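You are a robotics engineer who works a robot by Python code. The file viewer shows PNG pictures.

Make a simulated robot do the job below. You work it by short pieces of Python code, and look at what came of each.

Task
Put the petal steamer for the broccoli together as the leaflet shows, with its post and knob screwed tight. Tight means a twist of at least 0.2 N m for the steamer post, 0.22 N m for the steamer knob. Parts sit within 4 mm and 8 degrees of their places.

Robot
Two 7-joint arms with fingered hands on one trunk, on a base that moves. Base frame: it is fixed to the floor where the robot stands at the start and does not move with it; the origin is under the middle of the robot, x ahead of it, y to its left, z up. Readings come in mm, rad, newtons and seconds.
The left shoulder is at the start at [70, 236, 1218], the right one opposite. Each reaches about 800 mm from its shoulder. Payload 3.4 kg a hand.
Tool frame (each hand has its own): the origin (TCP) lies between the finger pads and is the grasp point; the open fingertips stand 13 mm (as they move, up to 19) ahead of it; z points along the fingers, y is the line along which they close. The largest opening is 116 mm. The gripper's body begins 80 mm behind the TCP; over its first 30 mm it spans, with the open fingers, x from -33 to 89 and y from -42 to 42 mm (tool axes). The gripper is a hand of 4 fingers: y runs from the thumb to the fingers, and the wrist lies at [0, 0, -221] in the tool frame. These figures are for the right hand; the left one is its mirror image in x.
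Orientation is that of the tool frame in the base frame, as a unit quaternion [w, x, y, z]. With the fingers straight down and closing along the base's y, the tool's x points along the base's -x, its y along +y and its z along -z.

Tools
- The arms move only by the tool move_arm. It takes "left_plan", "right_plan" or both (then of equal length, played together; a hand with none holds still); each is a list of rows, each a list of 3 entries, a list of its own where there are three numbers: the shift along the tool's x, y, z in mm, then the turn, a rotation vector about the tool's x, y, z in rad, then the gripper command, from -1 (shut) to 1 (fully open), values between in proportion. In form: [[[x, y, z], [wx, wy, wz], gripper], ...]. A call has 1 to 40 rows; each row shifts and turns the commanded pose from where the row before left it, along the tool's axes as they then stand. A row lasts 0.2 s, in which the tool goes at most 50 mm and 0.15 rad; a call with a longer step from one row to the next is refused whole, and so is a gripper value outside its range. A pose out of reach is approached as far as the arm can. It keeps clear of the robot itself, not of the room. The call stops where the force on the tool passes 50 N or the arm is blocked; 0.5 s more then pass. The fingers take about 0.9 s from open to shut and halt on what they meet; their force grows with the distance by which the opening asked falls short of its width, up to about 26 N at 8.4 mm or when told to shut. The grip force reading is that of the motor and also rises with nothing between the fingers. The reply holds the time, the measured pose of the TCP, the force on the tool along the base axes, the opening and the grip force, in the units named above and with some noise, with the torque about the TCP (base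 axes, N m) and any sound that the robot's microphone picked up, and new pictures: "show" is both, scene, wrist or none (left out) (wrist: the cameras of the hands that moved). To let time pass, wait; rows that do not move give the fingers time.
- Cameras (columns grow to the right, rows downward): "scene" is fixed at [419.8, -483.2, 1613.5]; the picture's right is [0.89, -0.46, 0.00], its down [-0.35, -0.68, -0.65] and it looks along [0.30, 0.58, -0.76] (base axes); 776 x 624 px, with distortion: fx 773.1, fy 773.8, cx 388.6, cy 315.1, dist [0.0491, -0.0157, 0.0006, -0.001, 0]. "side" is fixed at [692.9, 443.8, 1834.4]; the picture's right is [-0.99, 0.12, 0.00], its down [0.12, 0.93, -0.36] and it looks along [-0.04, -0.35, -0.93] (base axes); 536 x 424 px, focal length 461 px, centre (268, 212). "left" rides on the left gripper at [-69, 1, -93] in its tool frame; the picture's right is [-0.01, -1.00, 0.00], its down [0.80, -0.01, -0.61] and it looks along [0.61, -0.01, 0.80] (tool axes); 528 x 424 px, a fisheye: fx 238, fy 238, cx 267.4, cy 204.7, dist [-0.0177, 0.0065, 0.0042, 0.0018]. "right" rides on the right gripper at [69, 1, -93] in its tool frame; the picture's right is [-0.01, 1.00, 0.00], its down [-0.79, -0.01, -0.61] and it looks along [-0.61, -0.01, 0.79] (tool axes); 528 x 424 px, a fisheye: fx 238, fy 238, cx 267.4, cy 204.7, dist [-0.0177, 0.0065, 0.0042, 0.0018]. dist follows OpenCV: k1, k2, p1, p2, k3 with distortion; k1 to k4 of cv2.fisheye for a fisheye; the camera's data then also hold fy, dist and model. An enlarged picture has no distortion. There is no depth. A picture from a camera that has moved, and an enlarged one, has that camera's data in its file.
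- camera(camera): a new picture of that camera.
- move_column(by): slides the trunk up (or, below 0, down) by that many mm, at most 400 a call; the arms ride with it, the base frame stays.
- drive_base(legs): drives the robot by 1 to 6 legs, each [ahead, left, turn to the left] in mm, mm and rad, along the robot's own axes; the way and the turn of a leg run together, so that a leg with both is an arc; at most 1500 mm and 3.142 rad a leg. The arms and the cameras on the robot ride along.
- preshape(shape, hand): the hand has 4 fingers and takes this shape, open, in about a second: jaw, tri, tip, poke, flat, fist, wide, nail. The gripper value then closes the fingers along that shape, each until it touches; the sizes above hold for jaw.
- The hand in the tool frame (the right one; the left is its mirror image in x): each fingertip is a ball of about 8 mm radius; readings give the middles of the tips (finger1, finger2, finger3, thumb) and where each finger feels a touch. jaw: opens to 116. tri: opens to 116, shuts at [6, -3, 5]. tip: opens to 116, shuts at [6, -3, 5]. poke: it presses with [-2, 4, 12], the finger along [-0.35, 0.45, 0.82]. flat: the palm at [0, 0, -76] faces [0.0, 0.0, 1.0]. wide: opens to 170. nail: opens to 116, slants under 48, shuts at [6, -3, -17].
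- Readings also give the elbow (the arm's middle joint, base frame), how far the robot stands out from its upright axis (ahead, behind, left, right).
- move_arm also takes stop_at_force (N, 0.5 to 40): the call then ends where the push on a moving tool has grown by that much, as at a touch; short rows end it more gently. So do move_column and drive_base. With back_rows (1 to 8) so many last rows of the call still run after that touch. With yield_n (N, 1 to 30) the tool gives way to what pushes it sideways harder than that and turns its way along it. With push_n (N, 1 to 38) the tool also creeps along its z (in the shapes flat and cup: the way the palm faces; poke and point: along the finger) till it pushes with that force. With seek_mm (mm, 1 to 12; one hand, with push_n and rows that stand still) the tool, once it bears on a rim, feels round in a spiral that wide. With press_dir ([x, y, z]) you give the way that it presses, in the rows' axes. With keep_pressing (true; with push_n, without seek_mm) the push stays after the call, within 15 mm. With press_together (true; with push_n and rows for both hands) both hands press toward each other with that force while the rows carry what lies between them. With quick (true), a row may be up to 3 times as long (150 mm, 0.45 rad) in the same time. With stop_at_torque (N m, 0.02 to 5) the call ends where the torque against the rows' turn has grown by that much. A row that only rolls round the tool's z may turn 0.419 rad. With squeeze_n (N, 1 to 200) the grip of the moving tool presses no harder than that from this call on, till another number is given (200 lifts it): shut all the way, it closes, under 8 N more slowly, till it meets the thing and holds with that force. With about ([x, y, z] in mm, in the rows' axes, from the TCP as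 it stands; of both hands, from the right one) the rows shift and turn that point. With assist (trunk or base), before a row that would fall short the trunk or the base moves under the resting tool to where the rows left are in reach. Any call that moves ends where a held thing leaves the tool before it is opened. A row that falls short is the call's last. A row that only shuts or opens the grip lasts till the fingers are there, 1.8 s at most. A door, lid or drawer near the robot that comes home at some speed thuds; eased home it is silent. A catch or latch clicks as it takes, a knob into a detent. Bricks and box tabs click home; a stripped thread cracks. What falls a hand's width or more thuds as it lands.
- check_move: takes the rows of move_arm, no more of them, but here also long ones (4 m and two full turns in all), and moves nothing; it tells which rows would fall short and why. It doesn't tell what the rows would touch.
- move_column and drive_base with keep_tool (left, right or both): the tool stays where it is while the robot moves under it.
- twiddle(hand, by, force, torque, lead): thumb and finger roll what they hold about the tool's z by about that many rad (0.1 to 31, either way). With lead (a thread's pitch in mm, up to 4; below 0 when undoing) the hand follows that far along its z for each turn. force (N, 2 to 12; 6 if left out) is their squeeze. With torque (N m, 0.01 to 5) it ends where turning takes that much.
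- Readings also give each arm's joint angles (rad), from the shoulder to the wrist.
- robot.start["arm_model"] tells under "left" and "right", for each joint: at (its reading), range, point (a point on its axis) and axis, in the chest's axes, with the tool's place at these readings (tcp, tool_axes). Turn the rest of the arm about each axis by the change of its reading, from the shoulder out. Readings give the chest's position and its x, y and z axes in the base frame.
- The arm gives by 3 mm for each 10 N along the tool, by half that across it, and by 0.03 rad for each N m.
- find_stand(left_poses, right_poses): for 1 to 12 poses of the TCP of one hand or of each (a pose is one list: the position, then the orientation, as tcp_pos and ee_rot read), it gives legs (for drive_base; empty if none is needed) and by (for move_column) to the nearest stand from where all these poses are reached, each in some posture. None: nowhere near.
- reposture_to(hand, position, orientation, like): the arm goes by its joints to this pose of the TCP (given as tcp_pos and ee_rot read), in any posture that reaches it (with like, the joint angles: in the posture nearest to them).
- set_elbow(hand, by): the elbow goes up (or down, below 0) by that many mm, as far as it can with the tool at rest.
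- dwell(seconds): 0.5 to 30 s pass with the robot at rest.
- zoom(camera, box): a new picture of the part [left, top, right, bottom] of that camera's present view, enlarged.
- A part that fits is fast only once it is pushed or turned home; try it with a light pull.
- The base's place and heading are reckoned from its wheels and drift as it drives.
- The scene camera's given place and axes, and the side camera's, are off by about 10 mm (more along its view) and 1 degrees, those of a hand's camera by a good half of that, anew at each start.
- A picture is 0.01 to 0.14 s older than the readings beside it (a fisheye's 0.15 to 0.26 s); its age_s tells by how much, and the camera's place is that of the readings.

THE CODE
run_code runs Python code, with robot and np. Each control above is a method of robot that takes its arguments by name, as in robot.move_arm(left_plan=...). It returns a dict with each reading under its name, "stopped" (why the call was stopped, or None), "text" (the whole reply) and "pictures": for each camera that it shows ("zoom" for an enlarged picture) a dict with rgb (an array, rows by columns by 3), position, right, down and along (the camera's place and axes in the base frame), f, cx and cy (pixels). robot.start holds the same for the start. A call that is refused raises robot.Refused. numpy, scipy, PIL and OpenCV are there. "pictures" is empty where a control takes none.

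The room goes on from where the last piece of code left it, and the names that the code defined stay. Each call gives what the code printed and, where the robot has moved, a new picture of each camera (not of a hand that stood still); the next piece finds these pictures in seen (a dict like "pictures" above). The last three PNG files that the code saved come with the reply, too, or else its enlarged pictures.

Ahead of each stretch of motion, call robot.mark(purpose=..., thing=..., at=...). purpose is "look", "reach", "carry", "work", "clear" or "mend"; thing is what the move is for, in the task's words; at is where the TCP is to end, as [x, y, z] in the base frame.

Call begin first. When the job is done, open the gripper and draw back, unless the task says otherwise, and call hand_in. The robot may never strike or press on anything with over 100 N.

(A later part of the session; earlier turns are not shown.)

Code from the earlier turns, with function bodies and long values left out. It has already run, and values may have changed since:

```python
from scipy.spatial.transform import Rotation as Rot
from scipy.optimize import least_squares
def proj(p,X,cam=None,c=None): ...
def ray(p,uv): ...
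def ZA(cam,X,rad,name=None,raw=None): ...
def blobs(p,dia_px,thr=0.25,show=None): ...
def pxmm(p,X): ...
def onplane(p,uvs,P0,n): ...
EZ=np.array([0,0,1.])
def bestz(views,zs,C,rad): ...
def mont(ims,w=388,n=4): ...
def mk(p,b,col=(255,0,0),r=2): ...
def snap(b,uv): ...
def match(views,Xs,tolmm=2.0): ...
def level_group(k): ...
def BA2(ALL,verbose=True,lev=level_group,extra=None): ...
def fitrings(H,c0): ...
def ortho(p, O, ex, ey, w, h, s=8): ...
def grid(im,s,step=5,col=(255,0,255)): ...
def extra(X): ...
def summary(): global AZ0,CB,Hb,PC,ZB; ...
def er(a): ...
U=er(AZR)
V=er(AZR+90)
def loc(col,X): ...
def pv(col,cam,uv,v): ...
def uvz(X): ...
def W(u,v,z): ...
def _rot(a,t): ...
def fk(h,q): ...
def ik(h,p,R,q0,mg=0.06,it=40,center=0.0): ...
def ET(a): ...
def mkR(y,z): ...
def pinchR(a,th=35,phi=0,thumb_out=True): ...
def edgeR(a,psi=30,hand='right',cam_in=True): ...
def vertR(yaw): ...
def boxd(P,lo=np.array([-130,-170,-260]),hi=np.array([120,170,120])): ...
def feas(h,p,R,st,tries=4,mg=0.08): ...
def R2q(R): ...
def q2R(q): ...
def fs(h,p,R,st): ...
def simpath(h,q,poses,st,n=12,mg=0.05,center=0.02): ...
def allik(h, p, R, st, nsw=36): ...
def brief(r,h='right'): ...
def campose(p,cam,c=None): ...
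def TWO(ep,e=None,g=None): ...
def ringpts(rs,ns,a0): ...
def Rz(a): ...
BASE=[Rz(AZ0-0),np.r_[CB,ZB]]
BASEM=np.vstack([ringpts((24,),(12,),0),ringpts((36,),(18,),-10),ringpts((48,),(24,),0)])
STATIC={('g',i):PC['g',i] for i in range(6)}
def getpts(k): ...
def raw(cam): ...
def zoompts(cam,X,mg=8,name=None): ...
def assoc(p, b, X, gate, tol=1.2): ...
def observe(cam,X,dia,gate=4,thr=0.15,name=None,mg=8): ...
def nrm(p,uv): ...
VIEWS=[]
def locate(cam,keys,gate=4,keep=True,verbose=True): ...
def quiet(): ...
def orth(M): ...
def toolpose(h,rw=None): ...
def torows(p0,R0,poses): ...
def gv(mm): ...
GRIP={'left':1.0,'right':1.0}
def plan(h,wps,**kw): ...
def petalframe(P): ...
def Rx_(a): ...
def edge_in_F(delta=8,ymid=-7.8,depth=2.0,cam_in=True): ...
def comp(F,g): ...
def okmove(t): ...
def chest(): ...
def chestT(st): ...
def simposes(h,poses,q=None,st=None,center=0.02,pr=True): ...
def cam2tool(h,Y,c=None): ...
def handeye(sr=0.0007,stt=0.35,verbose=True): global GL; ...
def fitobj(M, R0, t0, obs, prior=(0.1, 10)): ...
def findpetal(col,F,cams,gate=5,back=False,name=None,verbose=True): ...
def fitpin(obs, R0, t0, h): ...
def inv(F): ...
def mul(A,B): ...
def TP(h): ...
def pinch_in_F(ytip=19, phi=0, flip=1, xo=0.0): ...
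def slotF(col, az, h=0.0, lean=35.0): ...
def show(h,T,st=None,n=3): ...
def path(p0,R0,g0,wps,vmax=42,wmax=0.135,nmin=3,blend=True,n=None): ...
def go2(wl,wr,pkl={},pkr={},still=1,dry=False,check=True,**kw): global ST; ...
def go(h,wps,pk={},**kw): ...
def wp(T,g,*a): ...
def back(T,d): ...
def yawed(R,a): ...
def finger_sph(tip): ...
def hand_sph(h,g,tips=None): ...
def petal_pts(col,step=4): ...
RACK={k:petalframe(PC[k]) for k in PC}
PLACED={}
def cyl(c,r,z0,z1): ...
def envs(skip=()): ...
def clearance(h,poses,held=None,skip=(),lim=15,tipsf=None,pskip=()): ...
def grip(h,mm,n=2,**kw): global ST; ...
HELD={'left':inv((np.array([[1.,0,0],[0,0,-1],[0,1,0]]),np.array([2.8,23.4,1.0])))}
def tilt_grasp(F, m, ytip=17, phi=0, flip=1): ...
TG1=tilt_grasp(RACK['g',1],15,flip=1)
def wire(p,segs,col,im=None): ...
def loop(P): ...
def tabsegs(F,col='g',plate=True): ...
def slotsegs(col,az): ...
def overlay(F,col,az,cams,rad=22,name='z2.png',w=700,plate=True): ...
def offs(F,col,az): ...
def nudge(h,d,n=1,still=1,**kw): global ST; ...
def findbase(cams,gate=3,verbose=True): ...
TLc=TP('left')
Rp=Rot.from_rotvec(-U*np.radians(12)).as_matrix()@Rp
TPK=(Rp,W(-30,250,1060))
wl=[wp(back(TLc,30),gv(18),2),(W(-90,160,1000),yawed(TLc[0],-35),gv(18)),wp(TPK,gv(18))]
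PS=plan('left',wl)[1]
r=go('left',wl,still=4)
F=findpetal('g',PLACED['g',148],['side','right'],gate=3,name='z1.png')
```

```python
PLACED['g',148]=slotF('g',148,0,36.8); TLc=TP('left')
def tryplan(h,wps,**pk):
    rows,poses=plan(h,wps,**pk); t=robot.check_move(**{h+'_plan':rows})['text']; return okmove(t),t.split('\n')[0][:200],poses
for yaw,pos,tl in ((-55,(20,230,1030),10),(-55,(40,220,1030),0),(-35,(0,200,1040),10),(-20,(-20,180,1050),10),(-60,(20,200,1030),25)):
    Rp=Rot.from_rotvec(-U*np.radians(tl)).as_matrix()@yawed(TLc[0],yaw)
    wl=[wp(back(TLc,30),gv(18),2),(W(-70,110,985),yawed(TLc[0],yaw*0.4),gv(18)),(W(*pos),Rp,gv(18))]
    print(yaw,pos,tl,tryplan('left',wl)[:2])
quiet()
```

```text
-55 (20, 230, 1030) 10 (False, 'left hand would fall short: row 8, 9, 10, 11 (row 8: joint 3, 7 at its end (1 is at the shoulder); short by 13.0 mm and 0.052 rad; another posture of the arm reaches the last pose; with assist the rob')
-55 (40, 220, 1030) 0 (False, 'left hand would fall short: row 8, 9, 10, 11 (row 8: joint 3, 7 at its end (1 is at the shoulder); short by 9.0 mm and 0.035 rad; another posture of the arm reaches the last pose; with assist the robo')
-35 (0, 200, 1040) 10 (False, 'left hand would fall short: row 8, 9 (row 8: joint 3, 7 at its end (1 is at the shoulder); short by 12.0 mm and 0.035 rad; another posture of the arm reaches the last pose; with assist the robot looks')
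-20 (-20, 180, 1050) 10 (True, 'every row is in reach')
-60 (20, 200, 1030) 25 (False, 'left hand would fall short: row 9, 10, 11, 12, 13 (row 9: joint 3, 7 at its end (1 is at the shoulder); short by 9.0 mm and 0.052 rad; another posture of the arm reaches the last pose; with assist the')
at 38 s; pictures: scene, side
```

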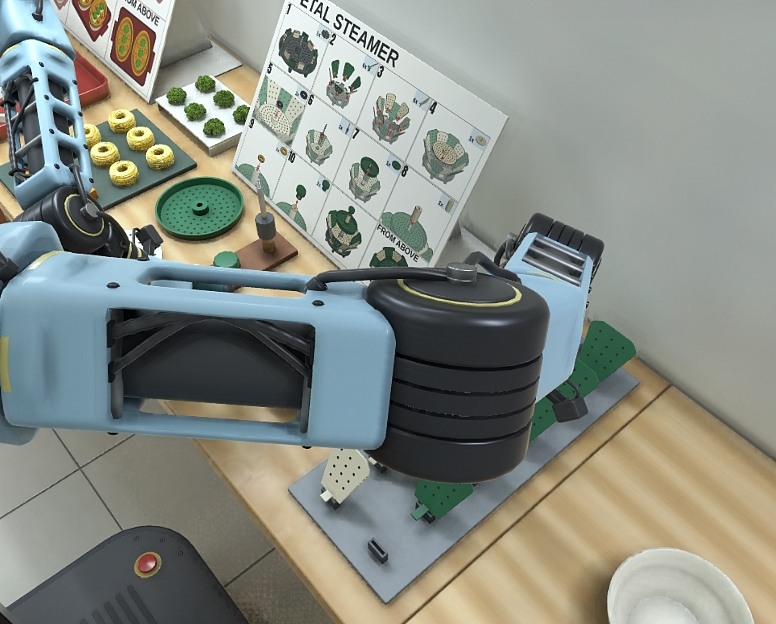

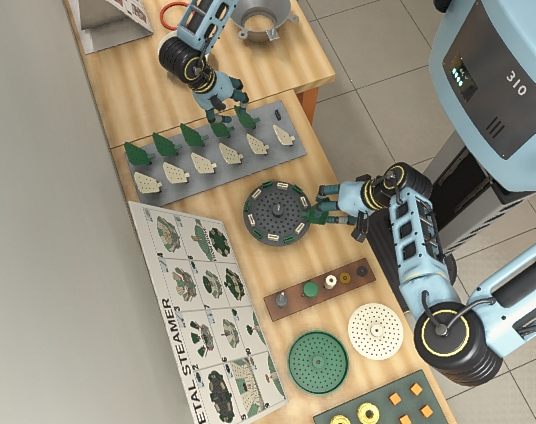

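```python
Rp=mkR(-U,-EZ); print(Rp[:,0]@V)
wl=[wp(back(TLc,30),gv(18),2),(W(-60,150,990),Rot.from_rotvec(0.5*Rot.from_matrix(Rp@TLc[0].T).as_rotvec()).as_matrix()@TLc[0],gv(60)),(W(-10,250,1040),Rp,1)]
ok,t,PS=tryplan('left',wl); print(t); clearance('left',PS)
if ok:
    robot.mark(purpose="clear", thing="green petal", at=[float(x) for x in W(-10,250,1040)])
    r=go('left',wl,still=4,check=False)
    raw('side'); raw('scene'); findbase(['side','scene'])
    locate('left',['b',('c',1),('c',2),('c',3)],4); handeye(sr=0.001,stt=0.7)
    F=findpetal('g',slotF('g',148,0,36.8),['side','right'],gate=3); offs(F,'g',148)
quiet()
```

```text
-1.0
every row is in reach
left clearances {('hand', ('placed', 'g', 148)): (6.5, 1)}
t 41.3 stop None pos [540.9, 313.2, 1045.2] F [0.3, -0.5, -0.2] T [0.0, -0.01, 0.0] open 114.0 grip 0.1 q [1.6, 0.939, -1.78, 2.131, 1.485, -1.403, -1.941]
base moved [-0.01  0.01  0.  ] [('side', 50)] med 0.02 now [  0.85  -1.3  841.71]
locate left {'b': 45, ('c', 1): 12, ('c', 2): 12, ('c', 3): 12} med 0.029 max 0.91 rot [-2.4  0.  -1.8] shift [-2.96  0.84 -1.04] at pts [ 2.52 -0.32  0.14]
left [ 1.  -6.8 -5.1  3.2 -2.3  2.6] sd [0.7 1.  1.3 0.2 0.8 0.8]
right [-6.5  0.5  9.7  2.  -0.3 -2.9] sd [0.8 1.2 1.3 0.3 0.7 0.7]
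GL [ 0.1 -0.5  0.2] {0: [-1.4, 1.9, 3.0], 1: [-2.2, 4.0, 9.0]}
   left 1 [ 1.39  0.11  0.85 -0.12 -1.8   0.67]
   left 1 [ 0.42 -0.67  0.64  0.66 -0.66 -0.7 ]
   right 1 [-0.79  0.97  0.9   0.77  1.16 -0.3 ]
   left 1 [-1.08  0.21 -1.03 -1.11  0.06 -0.64]
petal [('side', 12), ('right', 12)] err med 0.063 max 0.131 moved [ 0.31 -0.31 -0.  ] [-0.   -0.08  0.01]
tab end: radial -0.19 tang 0.31 height -0.25 | lean 1.80 roll -0.04 yaw -0.07
at 41 s; pictures: scene, left, side
```

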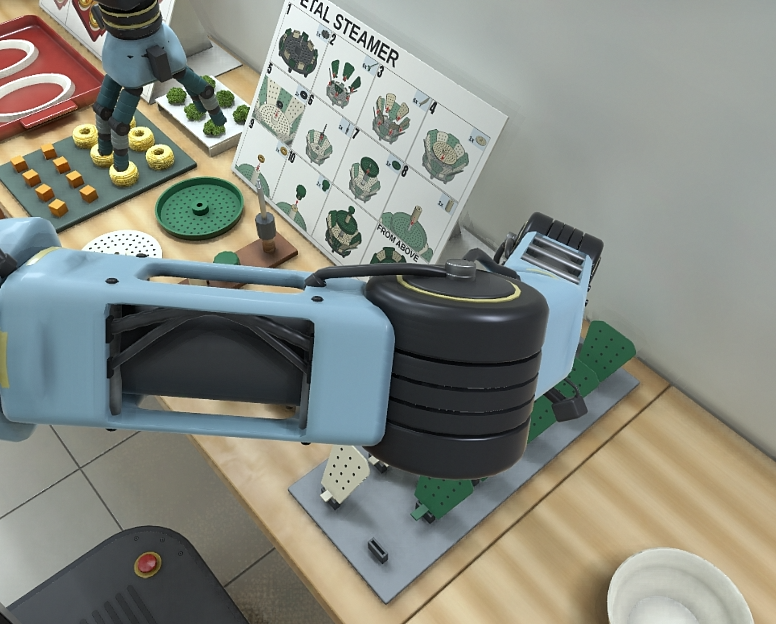

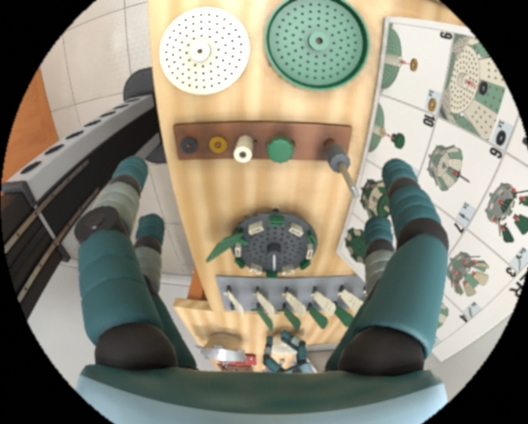

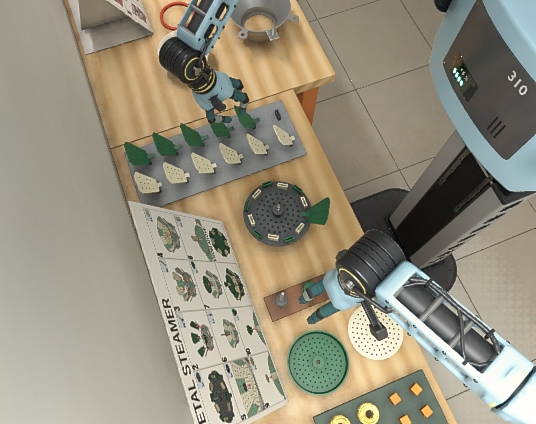

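```python
def rackkeys(k): return [q for q in STATIC if isinstance(q,tuple) and q!=k and abs(q[1]-k[1])<=2]
locate('right',['b']+rackkeys(('g',1)),4,keep=False)
robot.mark(purpose="reach", thing="green petal", at=[float(x) for x in TG1[1]])
r=go('right',[wp(back(TG1,22),gv(22)),wp(TG1,gv(22))],pk=dict(vmax=18),still=3)
locate('right',['b']+rackkeys(('g',1)),4)
print('tool error',TG1[0].T@(TP('right')[1]-TG1[1]))
ZA('right',RACK['g',1][1],45,'z1.png'); raw('side'); ZA('side',RACK['g',1][1],55,'z2.png')
```

```text
locate right {'b': 40, ('g', 2): 7, ('g', 3): 12, ('c', 0): 0, ('c', 1): 0, ('c', 2): 0, ('c', 3): 0} med 0.025 max 0.87 rot [-0.2 -0.7 -1.5] shift [1.87 0.62 0.59] at pts [-1.94 -0.71 -0.68]
t 42.8 stop None pos [669.3, -167.0, 889.0] F [0.4, 0.1, -0.3] T [-0.03, -0.03, 0.02] open 21.8 grip 0.0 q [1.45, 0.848, -2.136, 1.388, -1.326, 1.25, 0.443]
locate right {'b': 35, ('g', 2): 0, ('g', 3): 8, ('c', 0): 0, ('c', 1): 0, ('c', 2): 0, ('c', 3): 0} med 0.033 max 0.81 rot [ 0.  -0.5 -0.2] shift [-0.33  1.46  0.88] at pts [ 0.23 -1.48 -0.85]
tool error [-0.987  1.525 -0.769]
at 43 s; pictures: scene, right, side, z1.png, z2.png
```

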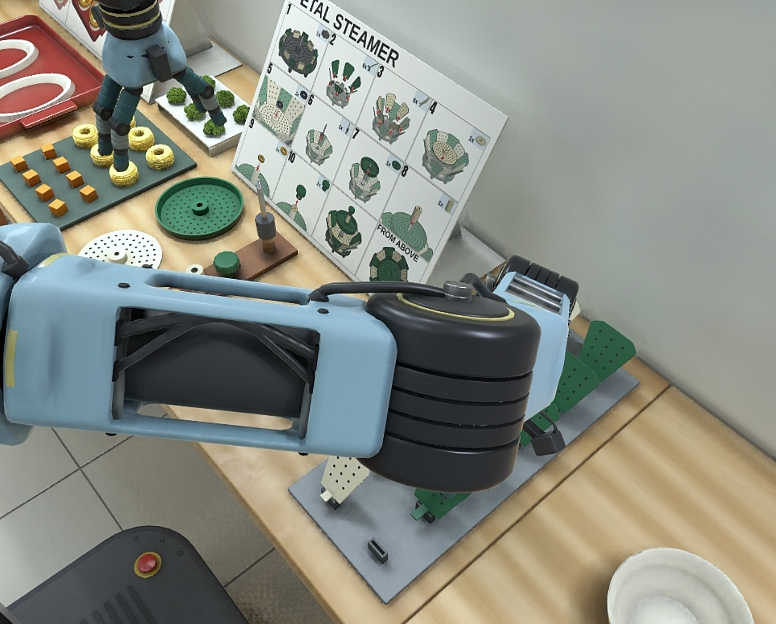

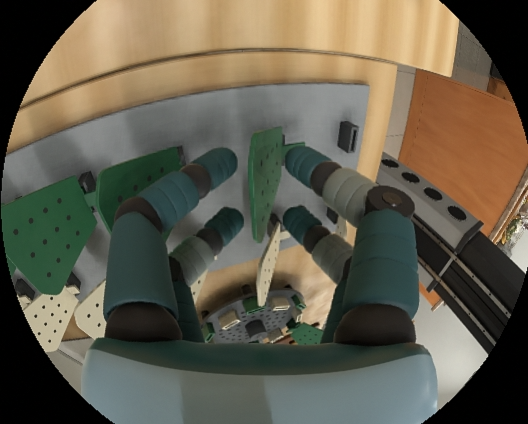

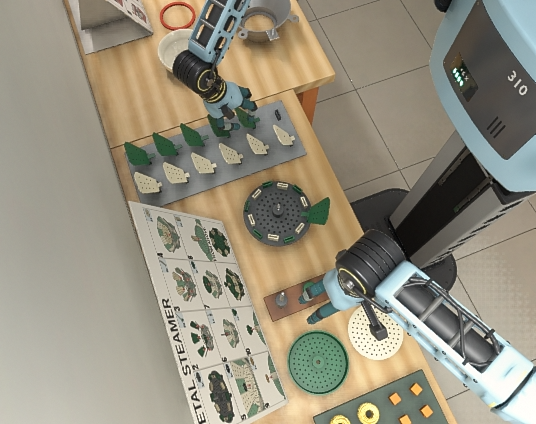

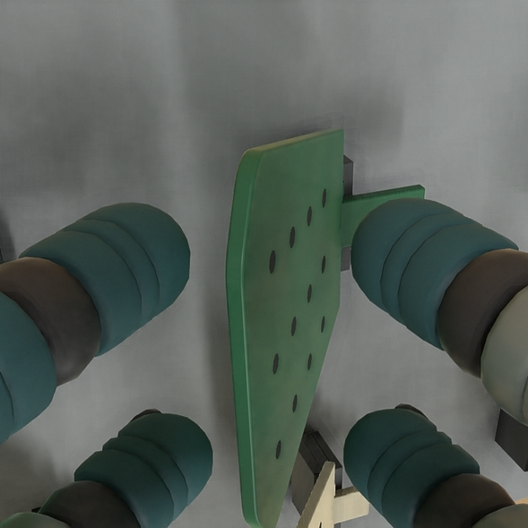

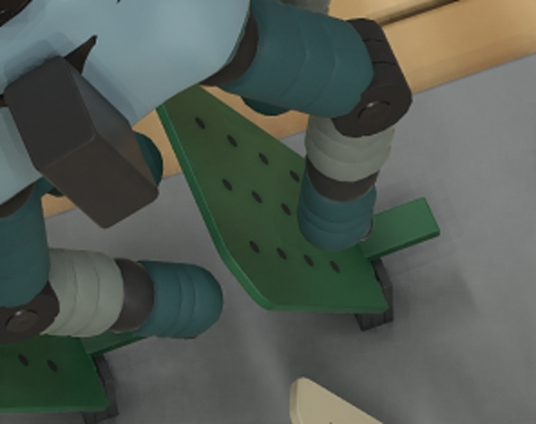

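```python
r=grip('right',0,n=3,squeeze_n=8); print(r.get('right_mean force'))
locate('right',['b',('g',3)],4,keep=False); raw('side'); raw('left')
F=findpetal('g',RACK['g',1],['side','right'],gate=4,name='z1.png'); ZA('right',RACK['g',1][1],45,'z2.png')
print(mul(inv(TP('right')),F))
```

```text
t 44.7 stop None pos [668.9, -167.0, 888.9] F [-1.3, -0.1, -0.4] T [0.01, 0.05, 0.01] open 0.0 grip 7.6 q [1.45, 0.848, -2.136, 1.388, -1.325, 1.25, 0.442]
[[18.5, 7.9, 4.5], [-18.8, 6.8, 5.8], [-19.2, -6.9, 4.3], [18.3, -7.2, 3.4]] [[18.2, 1.7, 5.6], [-17.9, 1.1, 5.9], [-18.6, -2.0, 3.1], [17.1, -0.8, 3.1]]
[-0.37, 0.13, 0.25]
locate right {'b': 35, ('g', 3): 7} med 0.023 max 0.83 rot [-0.3 -0.6 -0.3] shift [-0.45  1.3   0.86] at pts [ 0.32 -1.36 -0.91]
petal not found
Traceback (most recent call last):
  File "code67", line 5, in <module>
    print(mul(inv(TP('right')),F))
          ~~~^^^^^^^^^^^^^^^^^^^^
  File "code46", line 3, in mul
    def mul(A,B): return A[0]@B[0],A[0]@B[1]+A[1]
                              ~^^^
TypeError: 'NoneType' object is not subscriptable
at 45 s; pictures: scene, right, side, z1.png, z2.png
```

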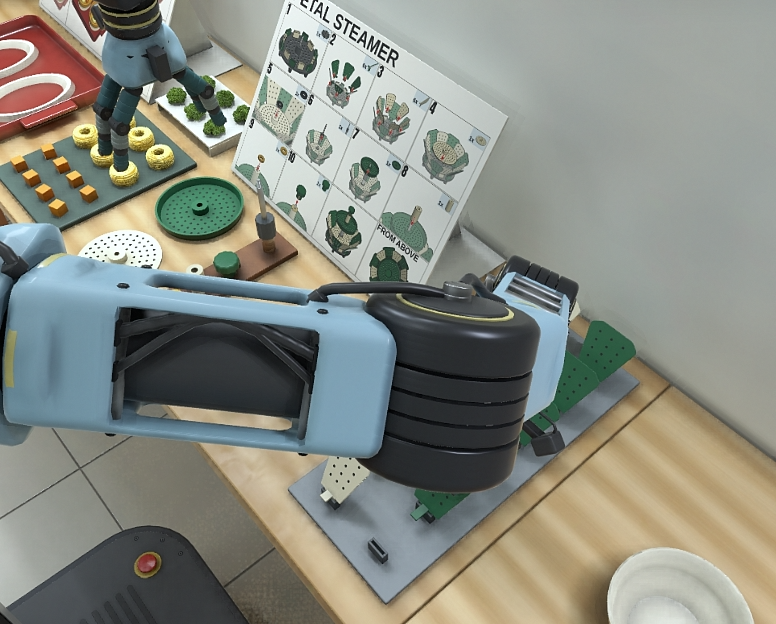

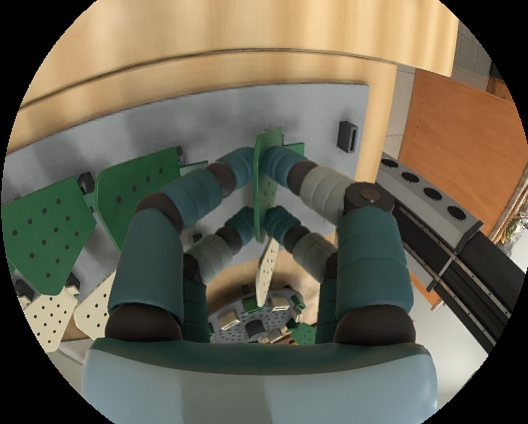

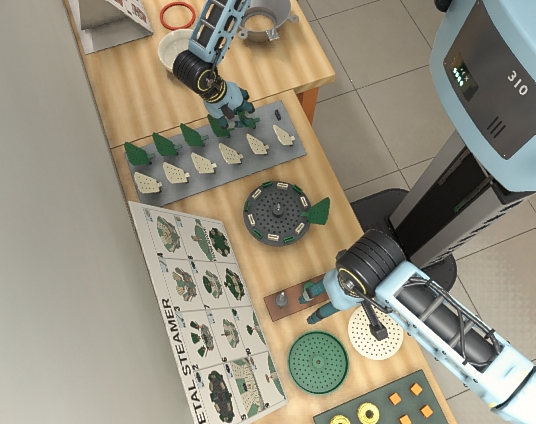

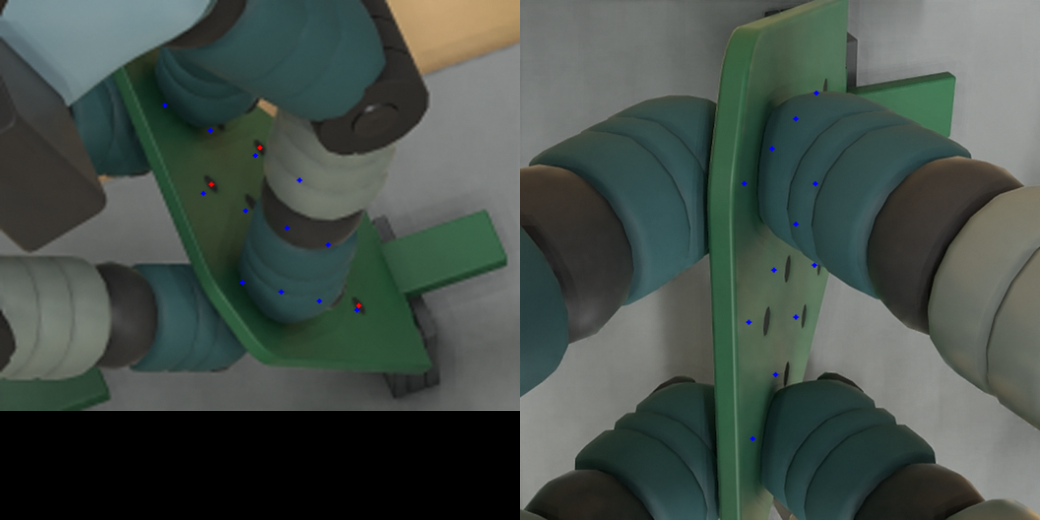

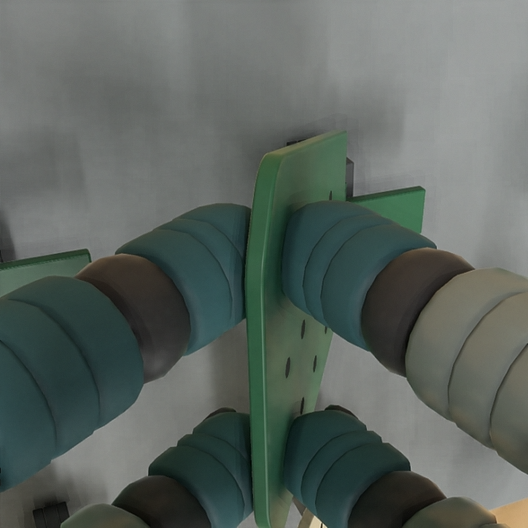

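```python
FR=RACK.pop(('g',1)); STATIC.pop(('g',1))
robot.mark(purpose="carry", thing="green petal", at=[float(x) for x in TP('right')[1]+[0,0,50]])
p_,R_=toolpose('right')
r=go('right',[(p_+[0,0,20],R_,-1,6),(p_+[0,0,50],R_,-1,2)],still=3); print(r['right_fingertips'],r.get('right_touch'))
locate('right',['b',('g',2),('g',3)],4,keep=False); raw('side'); raw('left'); raw('scene')
ZA('right',FR[1]+[0,0,45],45,'z1.png'); ZA('side',FR[1]+[0,0,45],55,'z2.png'); ZA('left',FR[1]+[0,0,45],55,'z3.png')
```

```text
t 46.8 stop None pos [669.5, -166.9, 936.9] F [0.4, 0.7, -0.3] T [0.0, -0.01, -0.05] open 0.0 grip 8.3 q [1.562, 0.93, -2.117, 1.511, -1.335, 1.347, 0.489]
[[18.5, 7.9, 4.5], [-18.8, 6.8, 5.8], [-19.2, -6.9, 4.3], [18.5, -5.8, 3.6]] [[18.8, 2.3, 4.5], [-18.1, 1.5, 5.0], [-19.3, -1.1, 3.6], [17.4, -1.2, 4.1]]
locate right {'b': 38, ('g', 2): 11, ('g', 3): 12} med 0.026 max 0.80 rot [-0.7 -1.4  0.3] shift [-0.01 -0.23 -0.94] at pts [-0.42  0.08  0.88]
at 47 s; pictures: scene, right, side, z1.png, z2.png, z3.png
```

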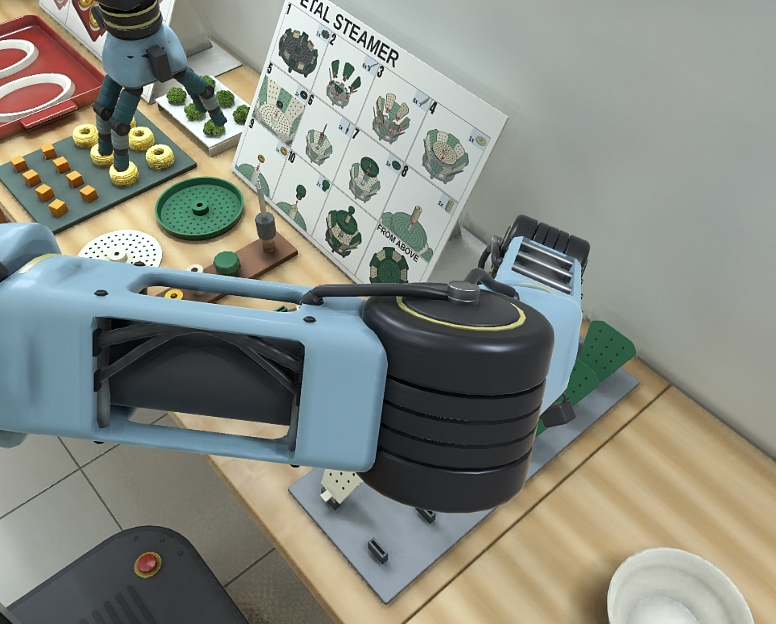

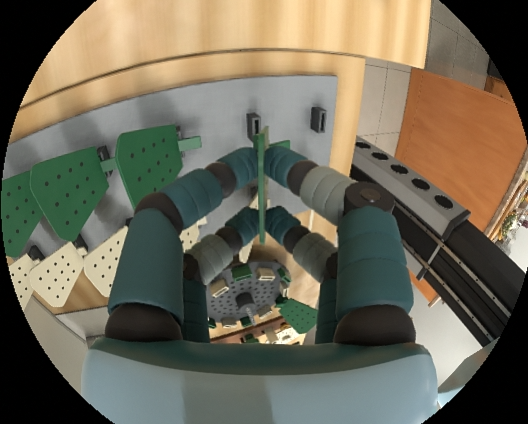

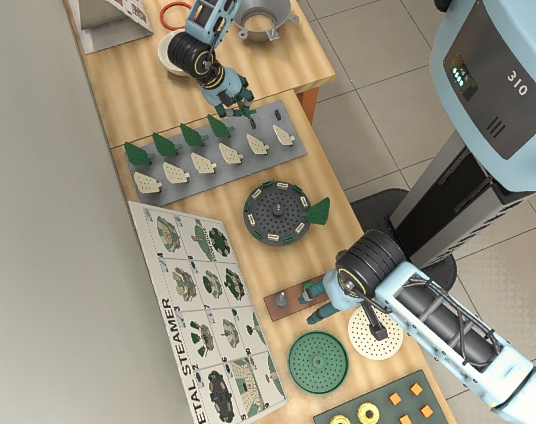

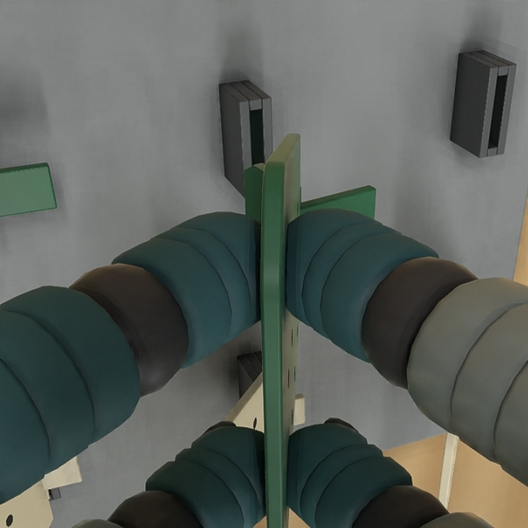

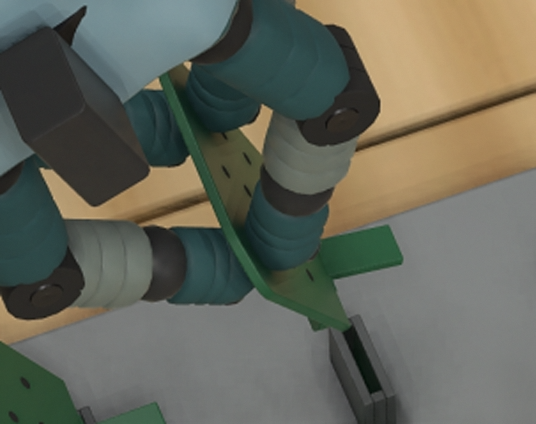

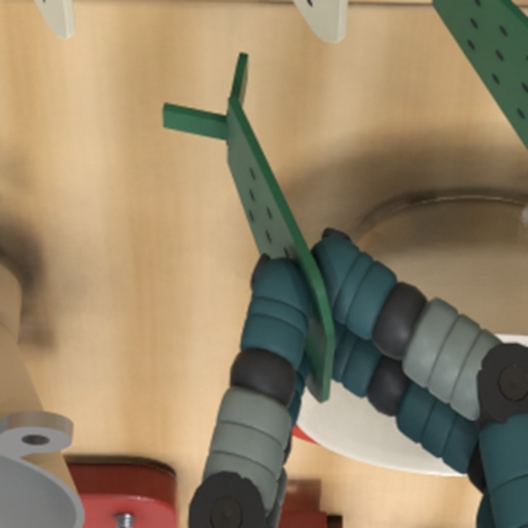

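```python
def heldguess(h,res=3,ytip=17,flip=1,xo=0):
    R,t=pinch_in_F(ytip,0,flip,xo); c=np.array([0,ytip,1.4]); D=Rx_(-res); return inv((D@R,c+D@(t-c)))
HELD={'right':heldguess('right',3,17.5,1,1)}
def slerp(R0,R1,f): return Rot.from_rotvec(f*Rot.from_matrix(R1@R0.T).as_rotvec()).as_matrix()@R0
def carry_wps(h,col,az,hov=20.5,zt=985,turn=None):
    T0=TP(h); TI=mul(slotF(col,az,hov),inv(HELD[h])); turn=az if turn is None else turn
    Rs=yawed(TI[0],-turn)   # the end attitude turned back to the rack's heading
    w=[]
    for f in (0.12,0.4,0.7):
        p=T0[1]+(TI[1]-T0[1])*f; p[2]=zt if f>0.2 else max(T0[1][2],zt-22); w.append((p,yawed(slerp(T0[0],Rs,f),turn*f),GRIP[h]))
    w+= [(TI[1]+[0,0,30],TI[0],GRIP[h]),wp(TI,GRIP[h],2.5)]
    return w,TI
for az in (-152,-92):
    w,TI=carry_wps('right','g',az); ok,t,PS=tryplan('right',w); print(az,len(PS),t); clearance('right',PS,('g',HELD['right'])); 
    if az==-152: simposes('right',PS)
quiet()
```

```text
-152 24 right hand would fall short: row 20, 21 (row 20: joint 4, 7 at its end (1 is at the shoulder); short by 6.0 mm and 0.07 rad; another posture of the arm reaches the last pose; with assist the robot loo
right clearances {('petal', 'slots'): (3.1, 24)}
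1 [ 1.56  0.93 -2.1   1.5  -1.31  1.35  0.54] 0.0 wrist d 462 elbow [-156. -362. 1304.]
2 [ 1.57  0.96 -2.09  1.53 -1.28  1.36  0.64] 0.0 wrist d 456 elbow [-161. -367. 1306.]
3 [ 1.58  0.99 -2.07  1.57 -1.25  1.35  0.77] 0.0 wrist d 449 elbow [-168. -373. 1308.]
4 [ 1.58  1.02 -2.06  1.61 -1.23  1.33  0.89] 0.0 wrist d 441 elbow [-175. -378. 1309.]
5 [ 1.58  1.06 -2.05  1.66 -1.21  1.3   1.01] 0.0 wrist d 433 elbow [-183. -384. 1309.]
6 [ 1.59  1.1  -2.04  1.71 -1.2   1.26  1.14] 0.0 wrist d 423 elbow [-192. -390. 1310.]
7 [ 1.59  1.14 -2.03  1.76 -1.19  1.22  1.27] 0.0 wrist d 412 elbow [-201. -396. 1310.]
8 [ 1.59  1.18 -2.03  1.82 -1.19  1.17  1.41] 0.0 wrist d 399 elbow [-211. -401. 1310.]
9 [ 1.59  1.22 -2.03  1.89 -1.21  1.11  1.55] 0.0 wrist d 386 elbow [-222. -406. 1310.]
10 [ 1.59  1.27 -2.03  1.95 -1.24  1.05  1.69] 0.0 wrist d 371 elbow [-233. -411. 1309.]
11 [ 1.58  1.31 -2.04  2.02 -1.28  0.97  1.84] 0.0 wrist d 356 elbow [-243. -415. 1308.]
12 [ 1.57  1.34 -2.04  2.09 -1.35  0.9   2.01] 0.0 wrist d 340 elbow [-253. -418. 1308.]
13 [ 1.56  1.38 -2.05  2.16 -1.44  0.83  2.2 ] 0.0 wrist d 323 elbow [-262. -421. 1306.]
14 [ 1.55  1.4  -2.06  2.23 -1.56  0.77  2.41] 0.0 wrist d 306 elbow [-269. -423. 1305.]
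15 [ 1.53  1.42 -2.07  2.3  -1.71  0.71  2.66] 0.0 wrist d 290 elbow [-273. -424. 1304.]
16 [ 1.49  1.42 -2.08  2.36 -1.92  0.67  2.95] 0.0 wrist d 274 elbow [-274. -424. 1301.]
17 [-0.21  1.18 -0.35  2.41 -2.17  1.    2.97] 0.0 wrist d 261 elbow [-337. -406. 1203.]
18 [-0.39  0.86 -0.2   2.45 -2.39  1.19  2.96] 0.0 wrist d 250 elbow [-382. -361. 1141.]
19 [-0.47  0.63 -0.19  2.48 -2.6   1.28  2.97] 0.004 wrist d 242 elbow [-415. -313. 1107.]
20 [-0.52  0.42 -0.22  2.48 -2.8   1.32  2.97] 0.024 wrist d 242 elbow [-441. -263. 1088.]
21 [-0.59  0.32 -0.18  2.48 -2.83  1.28  2.97] 0.076 wrist d 242 elbow [-461. -239. 1088.]
22 [-0.64  0.32 -0.17  2.48 -2.83  1.23  2.97] 0.094 wrist d 242 elbow [-472. -238. 1094.]
23 [-0.63  0.33 -0.19  2.43 -2.83  1.19  2.97] 0.093 wrist d 257 elbow [-469. -240. 1093.]
24 [-0.63  0.33 -0.19  2.41 -2.83  1.17  2.97] 0.093 wrist d 261 elbow [-469. -241. 1093.]
-92 16 every row is in reach
right clearances {('petal', 'slots'): (3.1, 16)}
at 47 s; pictures: scene, side
```

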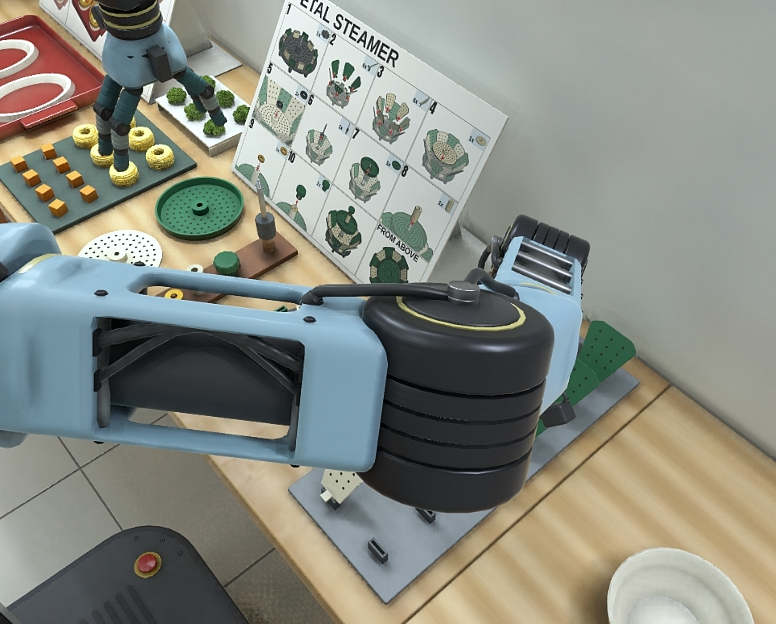

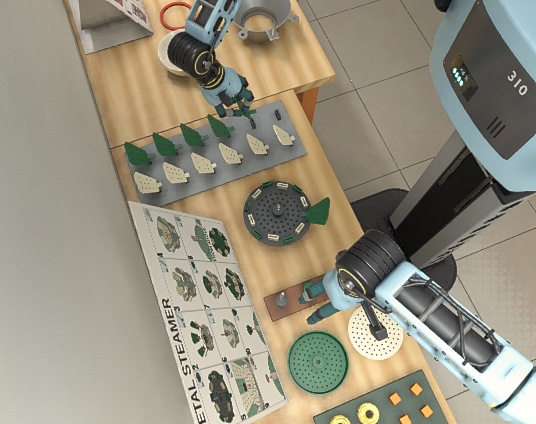

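```python
robot.mark(purpose="carry", thing="green petal", at=[float(x) for x in mul(slotF('g',-152,20),inv(HELD['right']))[1]])
ST=robot.move_column(by=60); raw('right'); raw('left'); brief(ST)
w,TI=carry_wps('right','g',-152,zt=975); ok,t,PS=tryplan('right',w); print(len(PS),t); clearance('right',PS,('g',HELD['right']))
def measure(h,col,az,cams,gate=5,pic=True,other=True):
    o='left' if h=='right' else 'right'
    raw('side'); raw('scene'); findbase(['side','scene'])
    locate(h,['b'],4,keep=False,verbose=False)
    if o in cams: locate(o,['b']+[k for k in STATIC if k in ('d','t',('c',2),('c',3))],4,keep=False,verbose=False)
    F=findpetal(col,mul(TP(h),HELD[h]),cams,gate=gate,name='z1.png' if pic else None)
    if F is not None:
        offs(F,col,az)
        if pic: overlay(F,col,az,[h]+[c for c in cams if c==o],w=600)
    return F
if ok:
    r=go('right',w,still=4,check=False,squeeze_n=16)
    F=measure('right','g',-152,['side','scene','left'])
```

```text
t 48.1 stop None pos [669.1, -164.5, 997.5] F [0.7, -0.2, 0.8] T [0.0, 0.0, -0.01] open 0.0 grip 8.4 q [1.574, 0.92, -2.143, 1.508, -1.321, 1.333, 0.485]
24 right hand would fall short: row 21, 22 (row 21: joint 5, 7 at its end (1 is at the shoulder); short by 9.0 mm and 0.105 rad; another posture of the arm reaches the last pose; with assist the robot lo
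right clearances {('petal', 'slots'): (3.1, 24)}
at 48 s; pictures: scene, right, left, side
```

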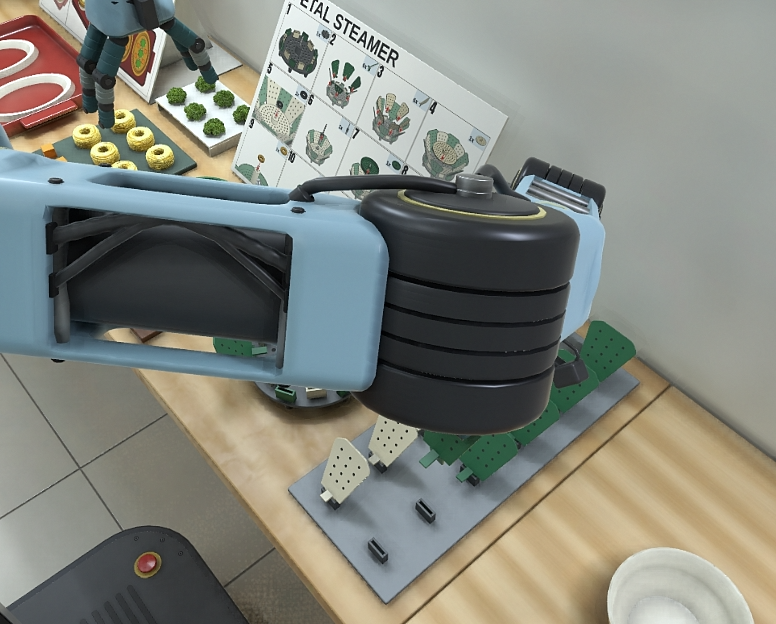

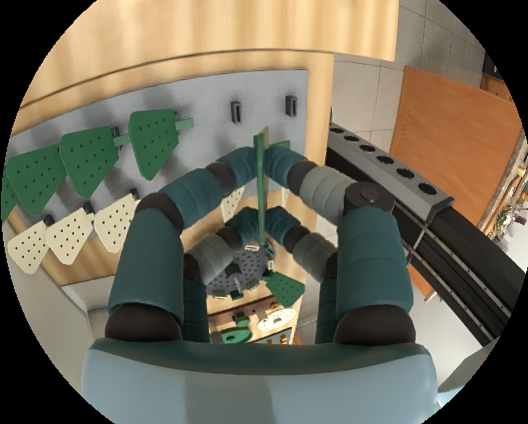

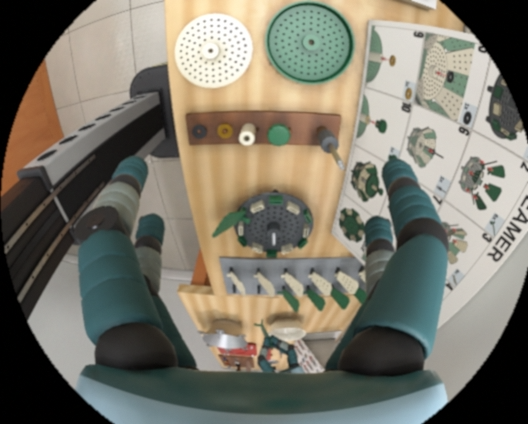

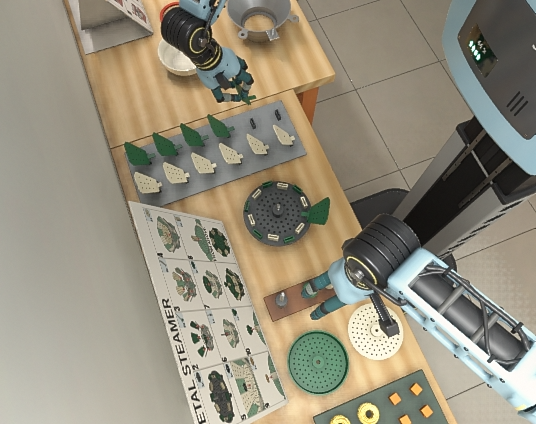

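```python
def jointposes(h,q0,q1,g,n=20):
    Rc,tc=chest(); out=[]
    for f in np.linspace(0,1,n+1)[1:]:
        x,R,_,_=fk(h,q0+(q1-q0)*f); out.append((Rc@x+tc,Rc@R,g))
    return out
def near_solutions(h,T,n=4):
    q0=np.array(ST[h+'_joint angles']); s=allik(h,T[1],T[0],None); s.sort(key=lambda o:np.abs(o[1]-q0).sum()*0.3-min(o[0],0.5)*2)
    for b in s[:n]: print('  ',round(b[0],2),b[1].round(2),b[2].round(0),round(b[3]))
    return [b[1] for b in s[:n]]
TA_=(TI[0],TI[1]+[0,0,35]); sols=near_solutions('right',TA_,6)
for q1 in sols[:2]:
    JP=jointposes('right',np.array(ST['right_joint angles']),q1,-1); print(np.array([uvz(p[0]) for p in JP[1::2]]).round(0).tolist()); clearance('right',JP,('g',HELD['right']))
quiet()
```

```text
0.17 [ 1.09  1.01 -2.12  2.34  0.03 -0.99  1.42] [-198. -376. 1290.] 92
   0.17 [ 0.84  1.07 -1.87  2.34  0.05 -0.99  1.27] [-228. -384. 1271.] 92
   0.17 [ 0.82  1.07 -1.84  2.34  0.05 -0.99  1.26] [-230. -384. 1269.] 92
   0.17 [ 0.66  1.09 -1.68  2.34  0.06 -1.    1.17] [-247. -386. 1258.] 92
   0.17 [ 0.63  1.09 -1.65  2.34  0.06 -1.    1.16] [-250. -386. 1256.] 92
   0.17 [ 0.62  1.09 -1.64  2.34  0.06 -1.    1.15] [-252. -386. 1255.] 92
[[-12.0, -176.0, 979.0], [-19.0, -111.0, 974.0], [-21.0, -56.0, 980.0], [-20.0, -16.0, 990.0], [-17.0, 9.0, 999.0], [-14.0, 19.0, 1002.0], [-17.0, 16.0, 998.0], [-29.0, 1.0, 987.0], [-53.0, -22.0, 973.0], [-90.0, -51.0, 960.0]]
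right clearances {}
[[-14.0, -172.0, 977.0], [-21.0, -103.0, 973.0], [-23.0, -47.0, 981.0], [-20.0, -7.0, 993.0], [-14.0, 17.0, 1004.0], [-10.0, 24.0, 1008.0], [-11.0, 18.0, 1003.0], [-24.0, 1.0, 991.0], [-50.0, -23.0, 975.0], [-90.0, -51.0, 960.0]]
right clearances {}
at 48 s; pictures: none, as the robot has not moved
```

```python
def viajoints(h,q1,g,n=8,q0=None): return jointposes(h,np.array(ST[h+'_joint angles']) if q0 is None else q0,q1,g,n)[:-1]
w=viajoints('right',sols[1],-1,10)+[wp(TA_,-1),wp(TI,-1,2.5)]
ok,t,PS=tryplan('right',w); print(len(PS),t); clearance('right',PS,('g',HELD['right']))
if ok:
    r=go('right',w,still=4,check=False,squeeze_n=16)
    F=measure('right','g',-152,['side','scene','left'])
```

```text
27 every row is in reach
right clearances {('petal', 'slots'): (3.1, 27)}
t 54.3 stop None pos [535.9, 3.4, 925.0] F [0.7, 0.2, 0.9] T [0.0, -0.02, -0.01] open 0.0 grip 16.2 q [1.035, 0.944, -2.159, 2.238, -0.07, -0.958, 1.508]
base moved [ 0.01 -0.01 -0.01] [('side', 51), ('scene', 11)] med 0.027 now [  0.86  -1.31 841.71]
petal [('side', 8), ('left', 7)] err med 0.025 max 0.117 moved [-0.3   0.89 -0.01] [-1.47 -0.64  0.81]
tab end: radial 2.18 tang 0.81 height 21.20 | lean -1.06 roll 0.39 yaw -0.94
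at 54 s; pictures: scene, right, side, z1.png, z2.png
```

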